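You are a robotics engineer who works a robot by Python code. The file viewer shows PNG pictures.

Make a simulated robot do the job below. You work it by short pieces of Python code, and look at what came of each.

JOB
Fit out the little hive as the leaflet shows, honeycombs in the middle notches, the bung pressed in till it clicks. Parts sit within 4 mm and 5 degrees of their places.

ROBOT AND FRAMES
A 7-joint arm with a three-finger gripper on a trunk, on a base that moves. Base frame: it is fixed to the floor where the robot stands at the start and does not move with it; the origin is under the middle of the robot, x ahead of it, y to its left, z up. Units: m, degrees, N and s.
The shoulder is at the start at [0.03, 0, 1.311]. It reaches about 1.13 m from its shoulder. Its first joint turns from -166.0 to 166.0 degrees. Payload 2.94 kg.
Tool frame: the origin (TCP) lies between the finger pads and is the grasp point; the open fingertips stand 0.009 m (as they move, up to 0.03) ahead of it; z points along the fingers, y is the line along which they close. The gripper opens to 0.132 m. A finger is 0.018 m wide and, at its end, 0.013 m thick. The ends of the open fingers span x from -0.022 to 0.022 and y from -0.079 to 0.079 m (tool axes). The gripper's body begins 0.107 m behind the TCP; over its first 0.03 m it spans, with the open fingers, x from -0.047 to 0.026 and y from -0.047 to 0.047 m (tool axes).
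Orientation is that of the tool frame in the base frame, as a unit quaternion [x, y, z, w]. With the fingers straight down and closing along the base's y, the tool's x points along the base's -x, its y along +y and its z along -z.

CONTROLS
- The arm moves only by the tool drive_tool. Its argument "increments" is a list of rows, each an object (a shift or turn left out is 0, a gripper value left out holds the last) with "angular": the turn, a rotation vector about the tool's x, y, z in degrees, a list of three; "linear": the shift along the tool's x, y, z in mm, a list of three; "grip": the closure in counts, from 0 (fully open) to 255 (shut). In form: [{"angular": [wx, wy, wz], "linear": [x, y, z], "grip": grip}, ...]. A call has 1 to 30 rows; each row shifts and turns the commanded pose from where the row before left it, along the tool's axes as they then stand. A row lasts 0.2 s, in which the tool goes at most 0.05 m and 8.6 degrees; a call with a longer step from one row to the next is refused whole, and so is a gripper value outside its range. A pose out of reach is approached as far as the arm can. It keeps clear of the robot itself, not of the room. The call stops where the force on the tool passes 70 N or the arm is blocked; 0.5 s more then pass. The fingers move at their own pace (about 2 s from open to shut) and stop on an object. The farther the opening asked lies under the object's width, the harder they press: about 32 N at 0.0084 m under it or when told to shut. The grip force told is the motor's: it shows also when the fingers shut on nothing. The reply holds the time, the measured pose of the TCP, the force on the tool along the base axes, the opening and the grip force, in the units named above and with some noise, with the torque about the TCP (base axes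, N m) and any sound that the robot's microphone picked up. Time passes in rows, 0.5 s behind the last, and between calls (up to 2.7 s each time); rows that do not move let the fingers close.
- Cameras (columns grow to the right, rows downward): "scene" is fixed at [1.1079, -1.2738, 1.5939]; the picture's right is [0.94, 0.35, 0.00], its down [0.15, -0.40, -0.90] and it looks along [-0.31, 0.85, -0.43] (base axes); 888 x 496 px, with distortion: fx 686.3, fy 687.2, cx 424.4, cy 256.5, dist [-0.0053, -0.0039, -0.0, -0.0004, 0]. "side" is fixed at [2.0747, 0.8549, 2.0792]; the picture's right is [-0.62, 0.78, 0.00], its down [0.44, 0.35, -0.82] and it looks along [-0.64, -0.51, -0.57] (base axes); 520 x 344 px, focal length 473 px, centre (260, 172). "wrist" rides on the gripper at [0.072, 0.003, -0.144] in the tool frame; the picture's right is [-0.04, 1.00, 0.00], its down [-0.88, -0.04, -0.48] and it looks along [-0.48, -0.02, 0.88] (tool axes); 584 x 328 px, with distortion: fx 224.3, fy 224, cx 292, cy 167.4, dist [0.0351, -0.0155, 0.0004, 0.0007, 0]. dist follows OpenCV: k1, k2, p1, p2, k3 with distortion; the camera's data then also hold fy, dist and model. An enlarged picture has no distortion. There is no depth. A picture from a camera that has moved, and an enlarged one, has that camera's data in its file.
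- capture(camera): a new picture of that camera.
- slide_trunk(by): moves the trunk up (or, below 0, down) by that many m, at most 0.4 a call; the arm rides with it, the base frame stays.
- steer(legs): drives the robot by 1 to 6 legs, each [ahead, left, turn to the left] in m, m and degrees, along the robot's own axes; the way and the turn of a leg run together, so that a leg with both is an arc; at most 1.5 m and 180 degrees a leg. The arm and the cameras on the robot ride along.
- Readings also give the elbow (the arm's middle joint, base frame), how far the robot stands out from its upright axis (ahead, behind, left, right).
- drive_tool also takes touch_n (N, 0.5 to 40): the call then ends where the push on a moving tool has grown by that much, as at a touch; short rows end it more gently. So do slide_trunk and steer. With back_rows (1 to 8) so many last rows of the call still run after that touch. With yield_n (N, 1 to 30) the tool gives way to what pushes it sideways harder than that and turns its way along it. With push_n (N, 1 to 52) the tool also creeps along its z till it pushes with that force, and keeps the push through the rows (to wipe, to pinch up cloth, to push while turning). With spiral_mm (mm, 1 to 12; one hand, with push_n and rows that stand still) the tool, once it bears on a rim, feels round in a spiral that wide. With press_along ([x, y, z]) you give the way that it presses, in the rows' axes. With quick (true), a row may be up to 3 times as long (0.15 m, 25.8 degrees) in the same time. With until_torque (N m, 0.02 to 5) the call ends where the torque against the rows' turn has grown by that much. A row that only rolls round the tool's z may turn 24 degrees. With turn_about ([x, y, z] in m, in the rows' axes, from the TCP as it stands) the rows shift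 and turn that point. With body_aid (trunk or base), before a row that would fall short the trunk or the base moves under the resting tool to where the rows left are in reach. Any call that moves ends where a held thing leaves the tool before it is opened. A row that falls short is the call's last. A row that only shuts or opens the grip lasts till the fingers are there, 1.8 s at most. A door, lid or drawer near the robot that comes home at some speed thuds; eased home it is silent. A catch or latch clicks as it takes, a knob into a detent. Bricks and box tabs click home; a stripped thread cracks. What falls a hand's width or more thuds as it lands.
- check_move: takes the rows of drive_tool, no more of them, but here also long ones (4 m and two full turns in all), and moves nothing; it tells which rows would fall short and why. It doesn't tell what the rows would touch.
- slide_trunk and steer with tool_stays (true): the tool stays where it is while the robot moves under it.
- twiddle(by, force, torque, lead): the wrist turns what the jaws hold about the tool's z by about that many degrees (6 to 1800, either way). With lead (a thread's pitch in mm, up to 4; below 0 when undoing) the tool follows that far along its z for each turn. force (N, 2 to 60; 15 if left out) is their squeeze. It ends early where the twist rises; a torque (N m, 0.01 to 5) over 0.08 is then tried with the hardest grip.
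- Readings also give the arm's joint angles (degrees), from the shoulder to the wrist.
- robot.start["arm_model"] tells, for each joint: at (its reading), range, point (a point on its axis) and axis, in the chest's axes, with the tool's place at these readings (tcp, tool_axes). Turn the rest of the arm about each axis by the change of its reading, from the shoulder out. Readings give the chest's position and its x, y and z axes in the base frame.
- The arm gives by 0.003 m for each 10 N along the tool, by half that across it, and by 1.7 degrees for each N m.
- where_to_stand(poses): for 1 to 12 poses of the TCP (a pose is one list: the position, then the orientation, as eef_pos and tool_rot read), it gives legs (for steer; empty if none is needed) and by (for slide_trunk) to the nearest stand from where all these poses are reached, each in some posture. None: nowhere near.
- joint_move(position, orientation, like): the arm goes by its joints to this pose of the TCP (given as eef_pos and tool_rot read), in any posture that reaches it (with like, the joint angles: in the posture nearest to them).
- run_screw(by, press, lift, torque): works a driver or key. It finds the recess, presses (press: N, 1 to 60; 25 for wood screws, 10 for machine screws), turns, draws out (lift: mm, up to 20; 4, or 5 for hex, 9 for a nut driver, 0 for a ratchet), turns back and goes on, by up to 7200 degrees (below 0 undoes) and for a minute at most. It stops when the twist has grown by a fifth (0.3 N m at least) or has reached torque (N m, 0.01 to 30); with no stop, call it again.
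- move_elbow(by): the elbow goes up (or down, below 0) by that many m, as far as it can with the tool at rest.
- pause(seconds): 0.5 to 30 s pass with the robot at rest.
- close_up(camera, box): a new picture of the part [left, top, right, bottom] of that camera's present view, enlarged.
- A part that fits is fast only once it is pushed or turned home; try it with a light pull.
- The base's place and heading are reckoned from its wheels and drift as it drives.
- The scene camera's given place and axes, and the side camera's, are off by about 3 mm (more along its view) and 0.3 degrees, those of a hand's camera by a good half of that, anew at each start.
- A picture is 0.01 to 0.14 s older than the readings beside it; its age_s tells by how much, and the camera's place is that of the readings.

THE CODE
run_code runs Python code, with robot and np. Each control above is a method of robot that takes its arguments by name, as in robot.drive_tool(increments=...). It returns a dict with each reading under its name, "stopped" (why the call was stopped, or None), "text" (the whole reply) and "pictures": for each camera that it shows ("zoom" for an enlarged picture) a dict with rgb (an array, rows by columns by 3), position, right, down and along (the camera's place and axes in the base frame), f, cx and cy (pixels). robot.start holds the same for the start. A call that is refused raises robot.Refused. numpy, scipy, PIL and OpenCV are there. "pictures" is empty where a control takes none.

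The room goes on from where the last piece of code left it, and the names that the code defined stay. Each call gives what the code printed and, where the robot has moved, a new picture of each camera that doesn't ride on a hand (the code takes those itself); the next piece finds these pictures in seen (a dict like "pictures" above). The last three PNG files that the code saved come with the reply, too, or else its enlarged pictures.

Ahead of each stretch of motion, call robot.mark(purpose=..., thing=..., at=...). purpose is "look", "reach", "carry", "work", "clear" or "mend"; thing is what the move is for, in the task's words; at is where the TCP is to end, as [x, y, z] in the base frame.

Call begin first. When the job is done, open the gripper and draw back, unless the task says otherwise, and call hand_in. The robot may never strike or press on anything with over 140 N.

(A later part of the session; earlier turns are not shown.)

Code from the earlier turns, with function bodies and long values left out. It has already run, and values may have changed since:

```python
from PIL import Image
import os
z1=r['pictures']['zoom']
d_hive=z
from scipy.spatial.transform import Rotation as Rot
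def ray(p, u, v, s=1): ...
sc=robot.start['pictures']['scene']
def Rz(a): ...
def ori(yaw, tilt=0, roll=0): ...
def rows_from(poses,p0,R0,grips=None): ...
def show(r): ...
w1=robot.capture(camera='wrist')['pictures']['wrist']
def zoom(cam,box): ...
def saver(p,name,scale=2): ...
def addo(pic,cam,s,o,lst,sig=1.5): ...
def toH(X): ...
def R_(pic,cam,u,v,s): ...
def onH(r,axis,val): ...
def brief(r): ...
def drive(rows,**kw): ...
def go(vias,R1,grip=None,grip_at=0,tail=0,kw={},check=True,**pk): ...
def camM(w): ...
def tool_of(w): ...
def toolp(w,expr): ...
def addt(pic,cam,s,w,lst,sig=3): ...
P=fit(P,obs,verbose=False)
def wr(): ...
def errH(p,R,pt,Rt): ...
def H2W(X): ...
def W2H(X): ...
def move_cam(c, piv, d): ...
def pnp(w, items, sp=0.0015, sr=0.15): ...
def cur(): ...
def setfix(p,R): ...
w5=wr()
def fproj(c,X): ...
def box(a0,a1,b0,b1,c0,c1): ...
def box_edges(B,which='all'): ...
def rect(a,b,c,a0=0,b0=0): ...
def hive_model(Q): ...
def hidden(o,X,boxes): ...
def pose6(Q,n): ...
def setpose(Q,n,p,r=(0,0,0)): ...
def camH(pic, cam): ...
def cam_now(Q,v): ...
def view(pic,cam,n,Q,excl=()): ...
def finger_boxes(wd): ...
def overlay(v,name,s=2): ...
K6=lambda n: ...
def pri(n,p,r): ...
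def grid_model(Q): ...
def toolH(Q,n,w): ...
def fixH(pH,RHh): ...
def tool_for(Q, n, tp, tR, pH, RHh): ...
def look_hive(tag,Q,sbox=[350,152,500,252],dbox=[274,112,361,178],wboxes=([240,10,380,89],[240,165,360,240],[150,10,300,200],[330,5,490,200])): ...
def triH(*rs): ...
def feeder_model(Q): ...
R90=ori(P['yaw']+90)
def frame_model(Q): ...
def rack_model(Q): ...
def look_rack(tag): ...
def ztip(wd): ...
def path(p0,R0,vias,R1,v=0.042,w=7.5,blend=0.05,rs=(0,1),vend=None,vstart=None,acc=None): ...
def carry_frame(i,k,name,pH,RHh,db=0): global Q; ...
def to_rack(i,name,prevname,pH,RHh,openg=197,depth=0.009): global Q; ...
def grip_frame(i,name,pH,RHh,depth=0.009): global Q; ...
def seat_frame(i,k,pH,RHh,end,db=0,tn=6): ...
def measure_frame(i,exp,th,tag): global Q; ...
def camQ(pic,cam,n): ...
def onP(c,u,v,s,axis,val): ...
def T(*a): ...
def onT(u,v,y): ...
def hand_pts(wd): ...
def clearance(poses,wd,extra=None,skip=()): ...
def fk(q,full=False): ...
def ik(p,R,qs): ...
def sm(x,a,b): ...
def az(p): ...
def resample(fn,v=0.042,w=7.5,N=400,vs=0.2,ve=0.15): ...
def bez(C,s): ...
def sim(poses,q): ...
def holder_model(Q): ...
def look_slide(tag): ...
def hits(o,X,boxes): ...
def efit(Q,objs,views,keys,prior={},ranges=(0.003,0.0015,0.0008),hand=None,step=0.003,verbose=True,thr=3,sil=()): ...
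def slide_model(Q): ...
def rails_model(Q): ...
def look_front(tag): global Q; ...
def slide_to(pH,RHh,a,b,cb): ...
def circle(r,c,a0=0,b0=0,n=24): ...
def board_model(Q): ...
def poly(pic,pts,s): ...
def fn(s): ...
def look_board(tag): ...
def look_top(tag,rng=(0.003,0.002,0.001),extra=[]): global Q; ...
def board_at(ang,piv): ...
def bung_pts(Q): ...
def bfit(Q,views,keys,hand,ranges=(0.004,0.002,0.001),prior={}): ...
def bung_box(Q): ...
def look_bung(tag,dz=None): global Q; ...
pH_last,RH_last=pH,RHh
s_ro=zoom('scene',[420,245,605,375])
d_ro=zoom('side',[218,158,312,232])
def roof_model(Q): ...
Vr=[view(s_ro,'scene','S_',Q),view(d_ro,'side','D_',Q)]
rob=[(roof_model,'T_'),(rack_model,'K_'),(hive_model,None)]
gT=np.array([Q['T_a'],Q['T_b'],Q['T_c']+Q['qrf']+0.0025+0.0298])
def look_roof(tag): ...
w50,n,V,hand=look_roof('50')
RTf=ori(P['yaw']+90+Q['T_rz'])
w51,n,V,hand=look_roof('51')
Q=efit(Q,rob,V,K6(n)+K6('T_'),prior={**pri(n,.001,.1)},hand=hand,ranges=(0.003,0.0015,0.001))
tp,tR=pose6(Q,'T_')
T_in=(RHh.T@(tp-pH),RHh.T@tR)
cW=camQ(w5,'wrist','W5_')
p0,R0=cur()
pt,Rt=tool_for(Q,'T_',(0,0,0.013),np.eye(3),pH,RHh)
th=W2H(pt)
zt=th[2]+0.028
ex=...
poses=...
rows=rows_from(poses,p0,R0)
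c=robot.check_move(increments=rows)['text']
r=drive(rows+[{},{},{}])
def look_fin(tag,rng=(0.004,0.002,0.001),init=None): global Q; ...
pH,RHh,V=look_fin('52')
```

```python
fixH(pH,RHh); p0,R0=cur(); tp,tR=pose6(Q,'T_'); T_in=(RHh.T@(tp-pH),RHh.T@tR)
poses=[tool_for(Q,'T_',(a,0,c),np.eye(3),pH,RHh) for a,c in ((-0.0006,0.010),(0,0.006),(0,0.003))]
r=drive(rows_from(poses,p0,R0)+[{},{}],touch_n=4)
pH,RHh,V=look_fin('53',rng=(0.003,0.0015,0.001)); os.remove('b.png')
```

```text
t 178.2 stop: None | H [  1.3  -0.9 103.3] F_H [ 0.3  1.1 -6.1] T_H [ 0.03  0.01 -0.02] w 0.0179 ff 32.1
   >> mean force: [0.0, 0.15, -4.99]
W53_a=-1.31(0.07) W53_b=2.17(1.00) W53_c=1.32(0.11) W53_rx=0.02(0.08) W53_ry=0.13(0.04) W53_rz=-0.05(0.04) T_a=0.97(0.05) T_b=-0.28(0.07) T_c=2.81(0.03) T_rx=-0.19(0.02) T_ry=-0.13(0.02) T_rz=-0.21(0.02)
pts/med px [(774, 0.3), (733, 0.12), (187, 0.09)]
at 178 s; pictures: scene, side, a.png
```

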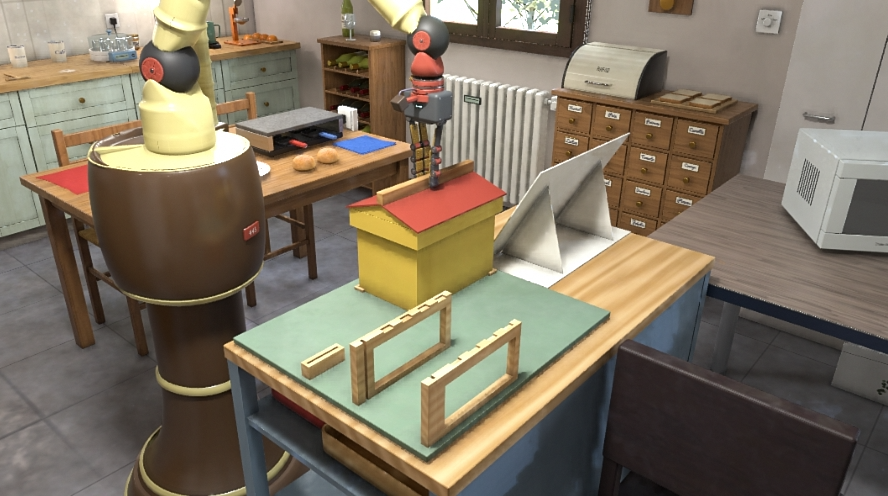

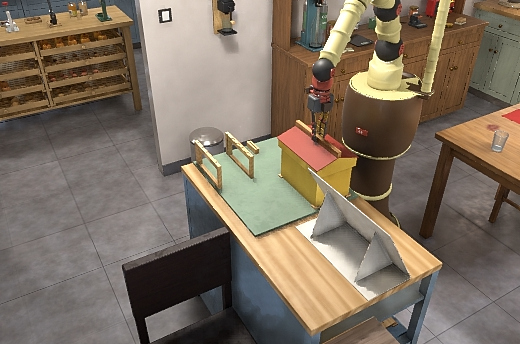

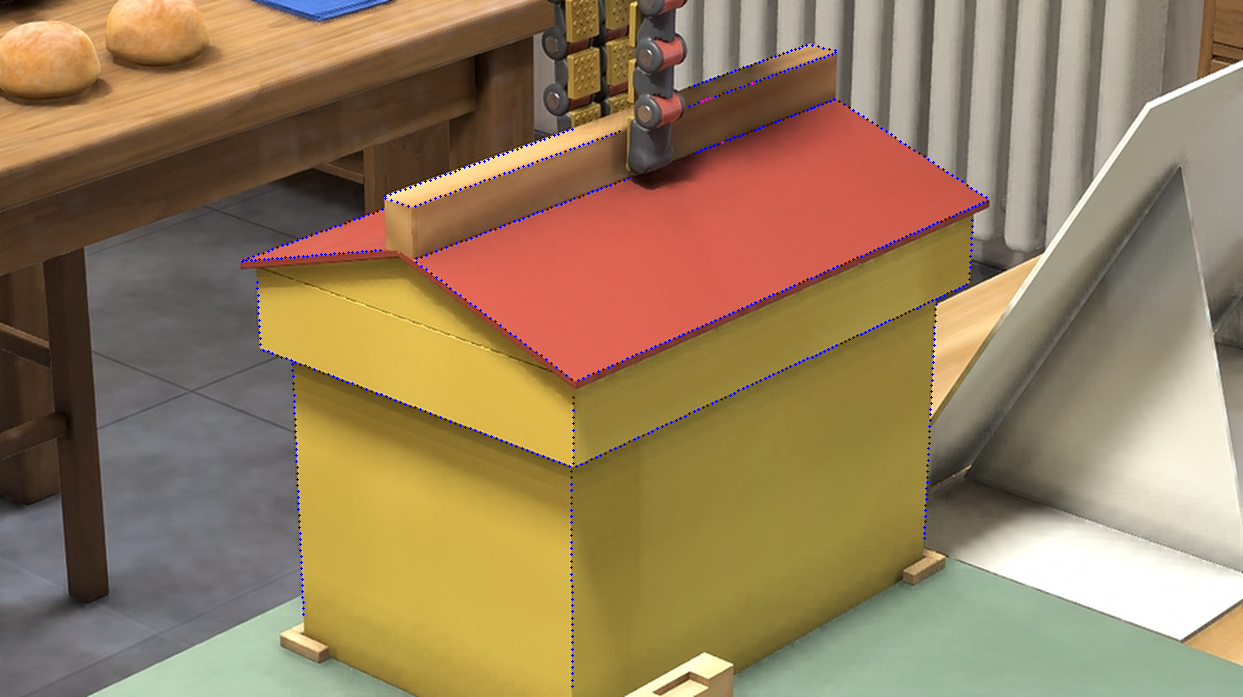

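```python
fixH(pH,RHh); p0,R0=cur(); tp,tR=pose6(Q,'T_'); T_in=(RHh.T@(tp-pH),RHh.T@tR)
tRt=Rot.from_rotvec(0.4*Rot.from_matrix(tR).as_rotvec()).as_matrix()
poses=[tool_for(Q,'T_',(0.0003,0,c),tRt,pH,RHh) for c in [0.0015,0.0,-0.002,-0.004]+list(np.arange(-0.007,-0.036,-0.003))]
r=drive(rows_from(poses,p0,R0),touch_n=4)
pH,RHh,V=look_fin('54',rng=(0.003,0.0015,0.001))
```

```text
t 180.7 stop: stopped in row 10: the force on the tool changed by as much as was asked; the commanded pose now lies on the row's line, as far along as the tool got | H [ 0.5  0.2 84.4] F_H [-0.9  0.2 -3.2] T_H [0.18 0.01 0.04] w 0.0179 ff 32.3
   >> stopped in row 10: the force on the tool changed by as much as was asked; the commanded pose now lies on the row's line, as far along as the tool got
W54_a=0.64(0.07) W54_b=3.07(1.00) W54_c=1.74(0.11) W54_rx=-0.01(0.08) W54_ry=0.07(0.04) W54_rz=-0.08(0.04) T_a=-0.14(0.05) T_b=-0.67(0.07) T_c=-15.60(0.04) T_rx=0.03(0.02) T_ry=0.03(0.02) T_rz=-0.27(0.02)
pts/med px [(753, 0.28), (685, 0.12), (180, 0.08)]
at 181 s; pictures: scene, side, a.png, b.png
```

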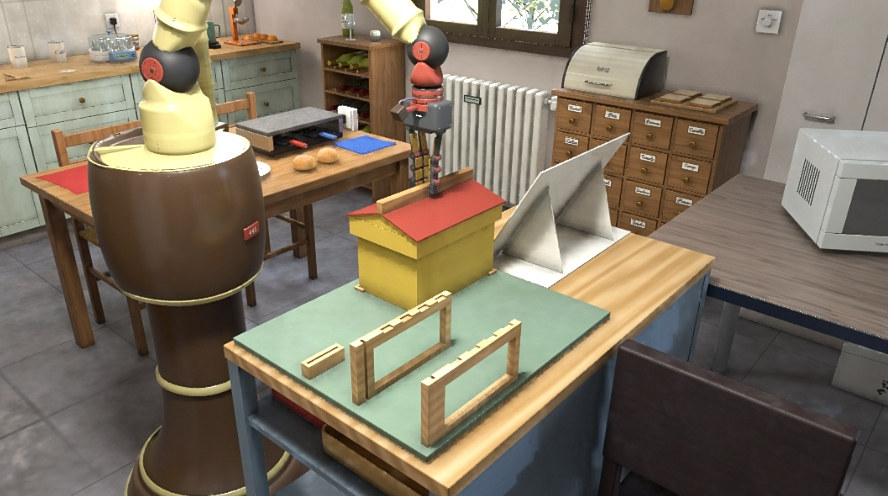

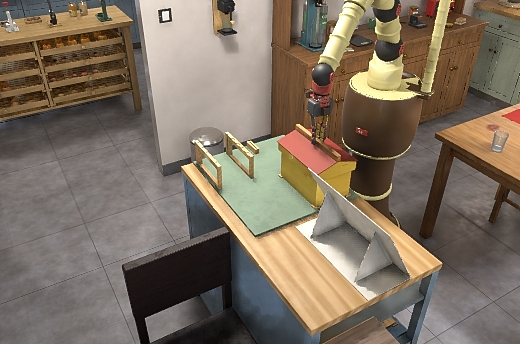

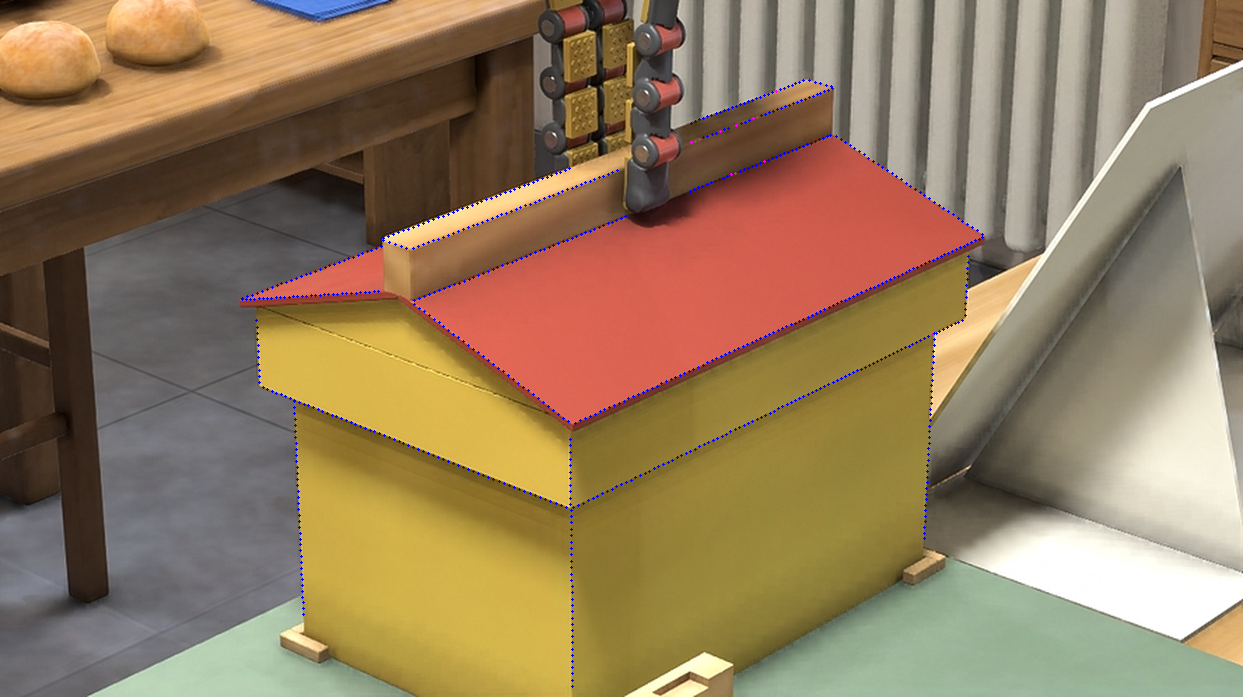

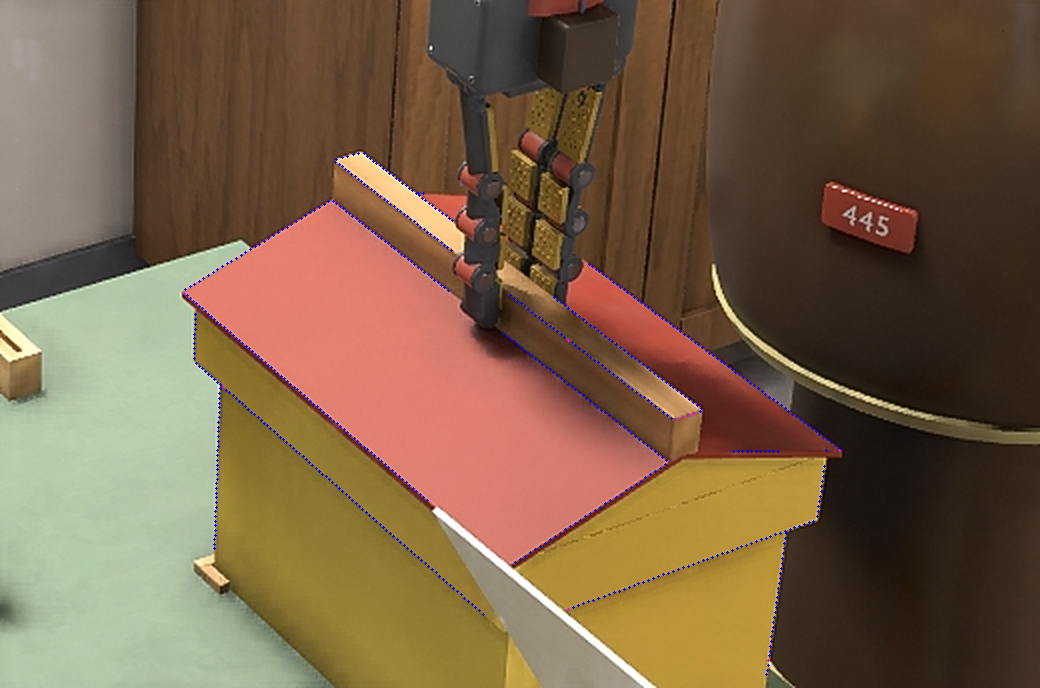

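```python
r=drive([{'linear':[0,0,1.0]},{'linear':[0,0,1.0]},{'linear':[0,0,0.8]},{},{}],touch_n=9)
pH,RHh,V=look_fin('55',rng=(0.002,0.001),init=True); os.remove('b.png'); os.remove('a.png')
saver(zoom('scene',[340,160,520,310]),'c.png',1.0)
```

```text
t 181.9 stop: None | H [ 0.8  0.2 84.4] F_H [-0.9  0.9  3.2] T_H [-0.21  0.05 -0.13] w 0.0179 ff 32.1
   >> mean force: [-1.57, 1.16, 2.45]
W55_a=0.52(0.07) W55_b=3.05(1.00) W55_c=1.71(0.11) W55_rx=-0.02(0.08) W55_ry=0.07(0.04) W55_rz=-0.09(0.04) T_a=-0.15(0.05) T_b=-0.68(0.07) T_c=-15.60(0.04) T_rx=0.03(0.02) T_ry=0.03(0.02) T_rz=-0.30(0.02)
pts/med px [(754, 0.27), (687, 0.12), (185, 0.07)]
at 182 s; pictures: scene, side, c.png
```

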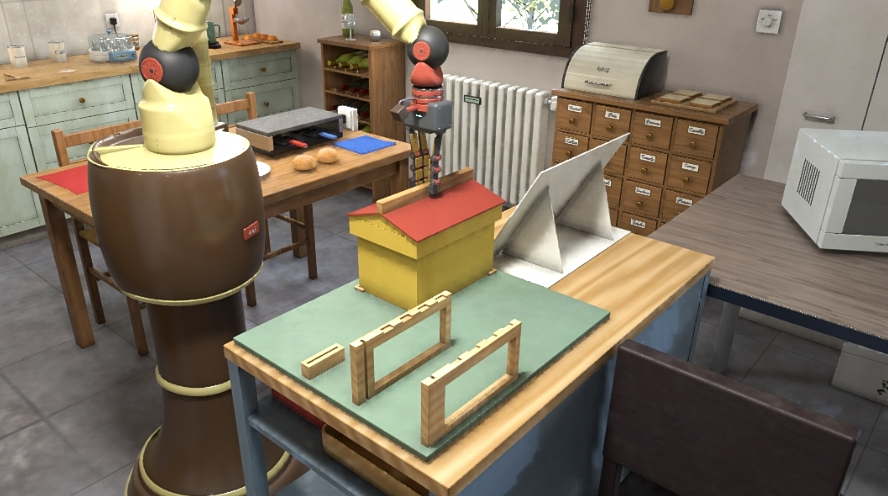

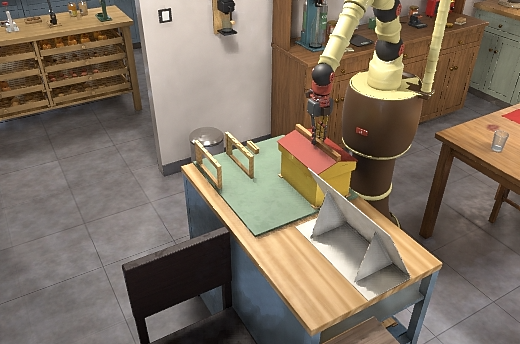

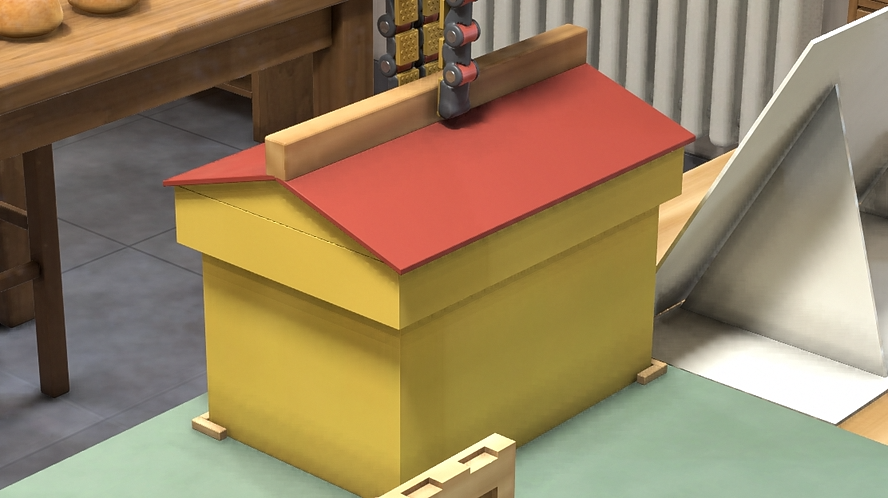

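```python
end=np.array([-0.215,-0.01,0.19])
robot.mark(purpose='clear',thing='roof',at=list(H2W(end)))
r=drive([{'grip':198}])
p0,R0=cur(); h=W2H(p0)
poses=path(p0,R0,[H2W([h[0],h[1],0.18]),H2W(end)],R90,v=0.036,blend=[(0.055,0.1)],rs=(0.3,0.9),vstart=0.006)
rows=rows_from(poses,p0,R0); rows[3]['grip']=0; c=robot.check_move(increments=rows)['text']; print(c); assert 'every' in c
r=drive(rows+[{},{}])
w60=wr(); n='W60_'; setpose(Q,n,(-0.001,0.0018,0.0015)); p,R=cur(); hand=(W2H(p),Rz(-P['yaw'])@R,0.132)
V=[view(zoom('scene',[335,150,520,310]),'scene','S_',Q),view(zoom('side',[265,110,372,205]),'side','D_',Q)]
V[1]['excl']=[np.array([fproj(dict(V[1]['pic']),(lambda o,d:o+2*d)(*ray(d_hive,u,v,2.5))) for u,v in [[566,395],[1140,860],[640,860],[650,570]]])]
setpose(Q,'H_',(0,0,0))
Q=efit(Q,[(hive_model,'H_'),(roof_model,'T_')],V,K6('T_')+['H_a','H_b','H_rz'],hand=hand,ranges=(0.002,0.001))
uv=fproj(camH(w60,'wrist'),np.array([[-0.09,0.06,-0.11]]))[0]; print(uv)
saver(zoom('wrist',[uv[0]-55,uv[1]-36,uv[0]+55,uv[1]+36]),'a.png',2); saver(w60,'b.png',2)
fin=robot.capture(camera='scene')['pictures']['scene']; a=sc['rgb'].astype(float);b=fin['rgb'].astype(float)
Image.fromarray(np.stack([a.mean(2),b.mean(2),b.mean(2)],-1).astype(np.uint8)).save('c.png')
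```

```text
t 183.7 stop: None | H [ 1.1 -0.  84.5] F_H [-0.1  0.2 -0.3] T_H [0.01 0.03 0.  ] w 0.0295 ff 0.0
   >> mean force: [0.57, -0.05, -1.11]
every row is in reach
t 187.1 stop: None | H [-216.4  -12.2  186.5] F_H [-0.4 -0.4  0.3] T_H [ 0.02 -0.03 -0.01] w 0.1323 ff 0.0
   >> mean force: [-0.12, 0.04, -0.11]
T_a=-0.24(0.06) T_b=-1.32(0.08) T_c=-15.60(0.04) T_rx=0.03(0.02) T_ry=0.02(0.02) T_rz=-0.21(0.03) H_a=-0.11(0.07) H_b=0.01(0.08) H_rz=-0.04(0.03)
pts/med px [(818, 0.26), (813, 0.11)]
[232.0783 127.2372]
at 187 s; pictures: scene, side, a.png, b.png, c.png
```

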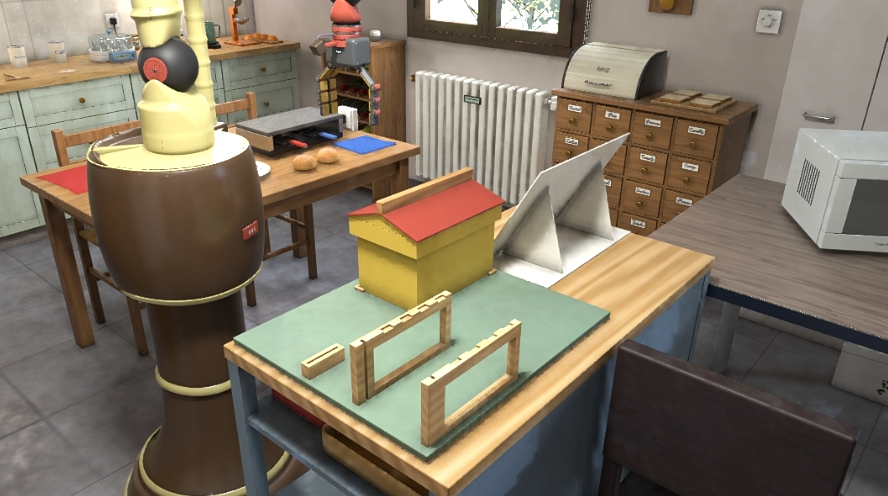

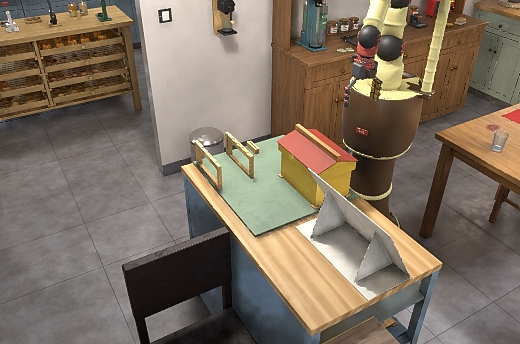

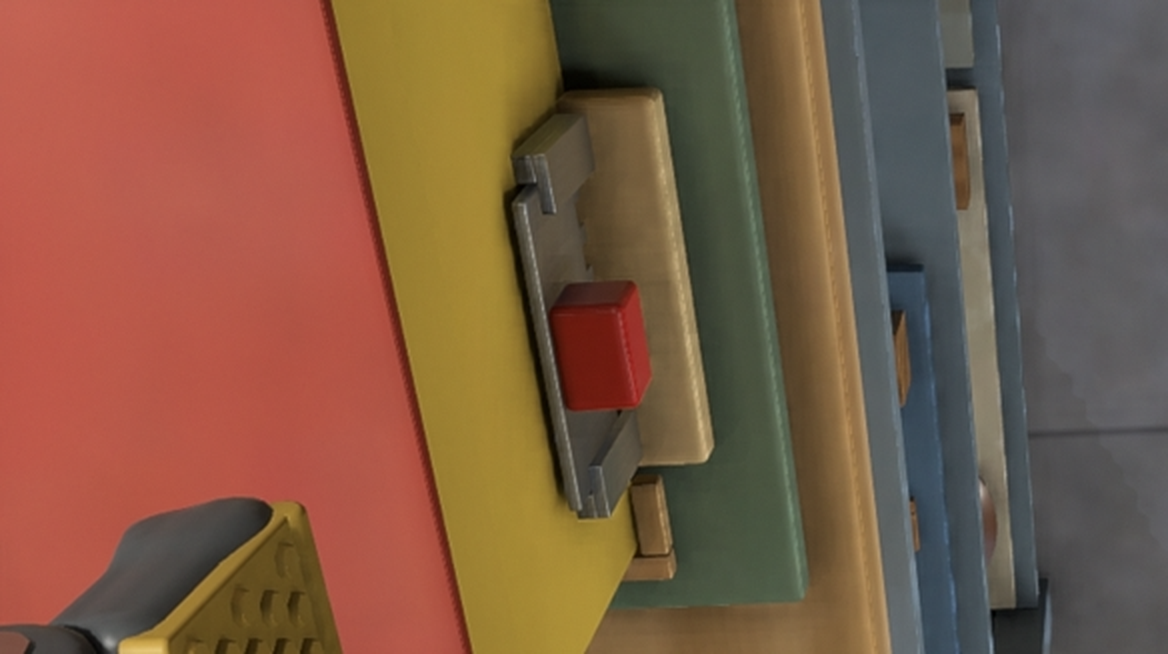

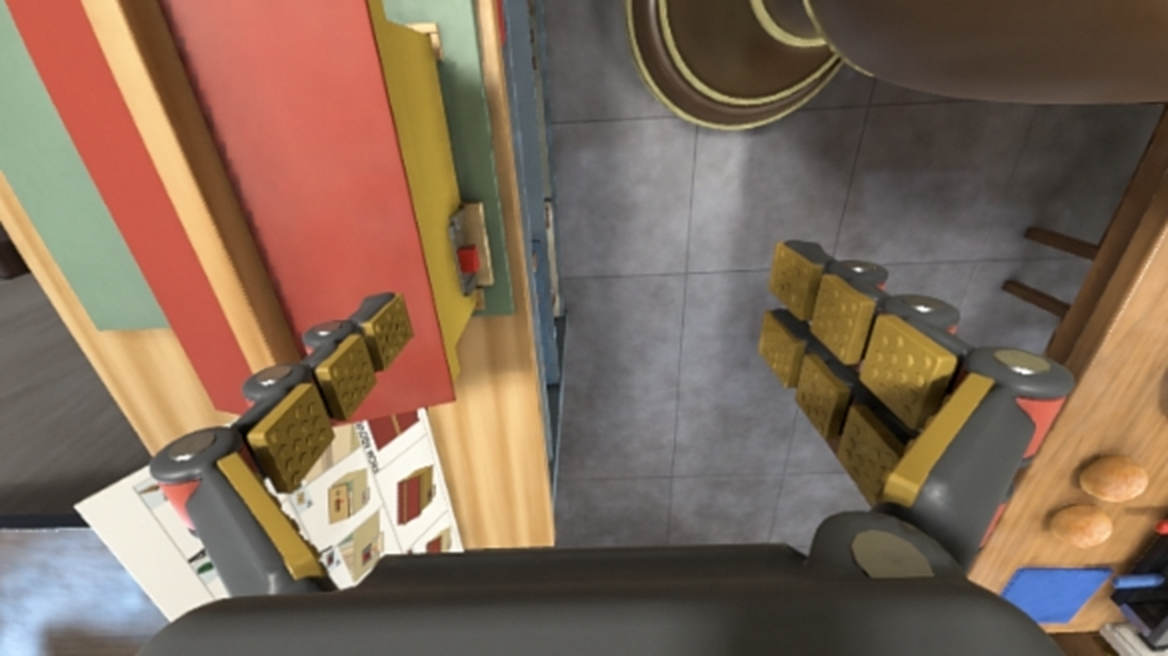

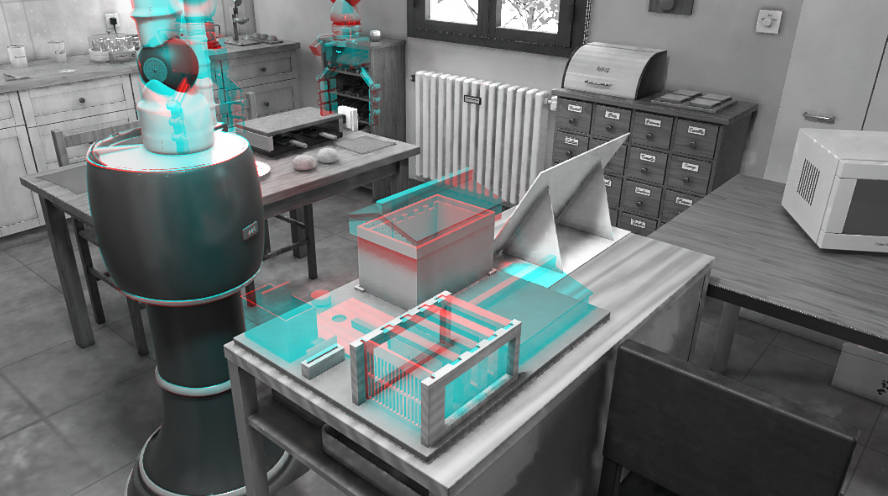

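Request:
hand_in()

```text
Handed in.
```

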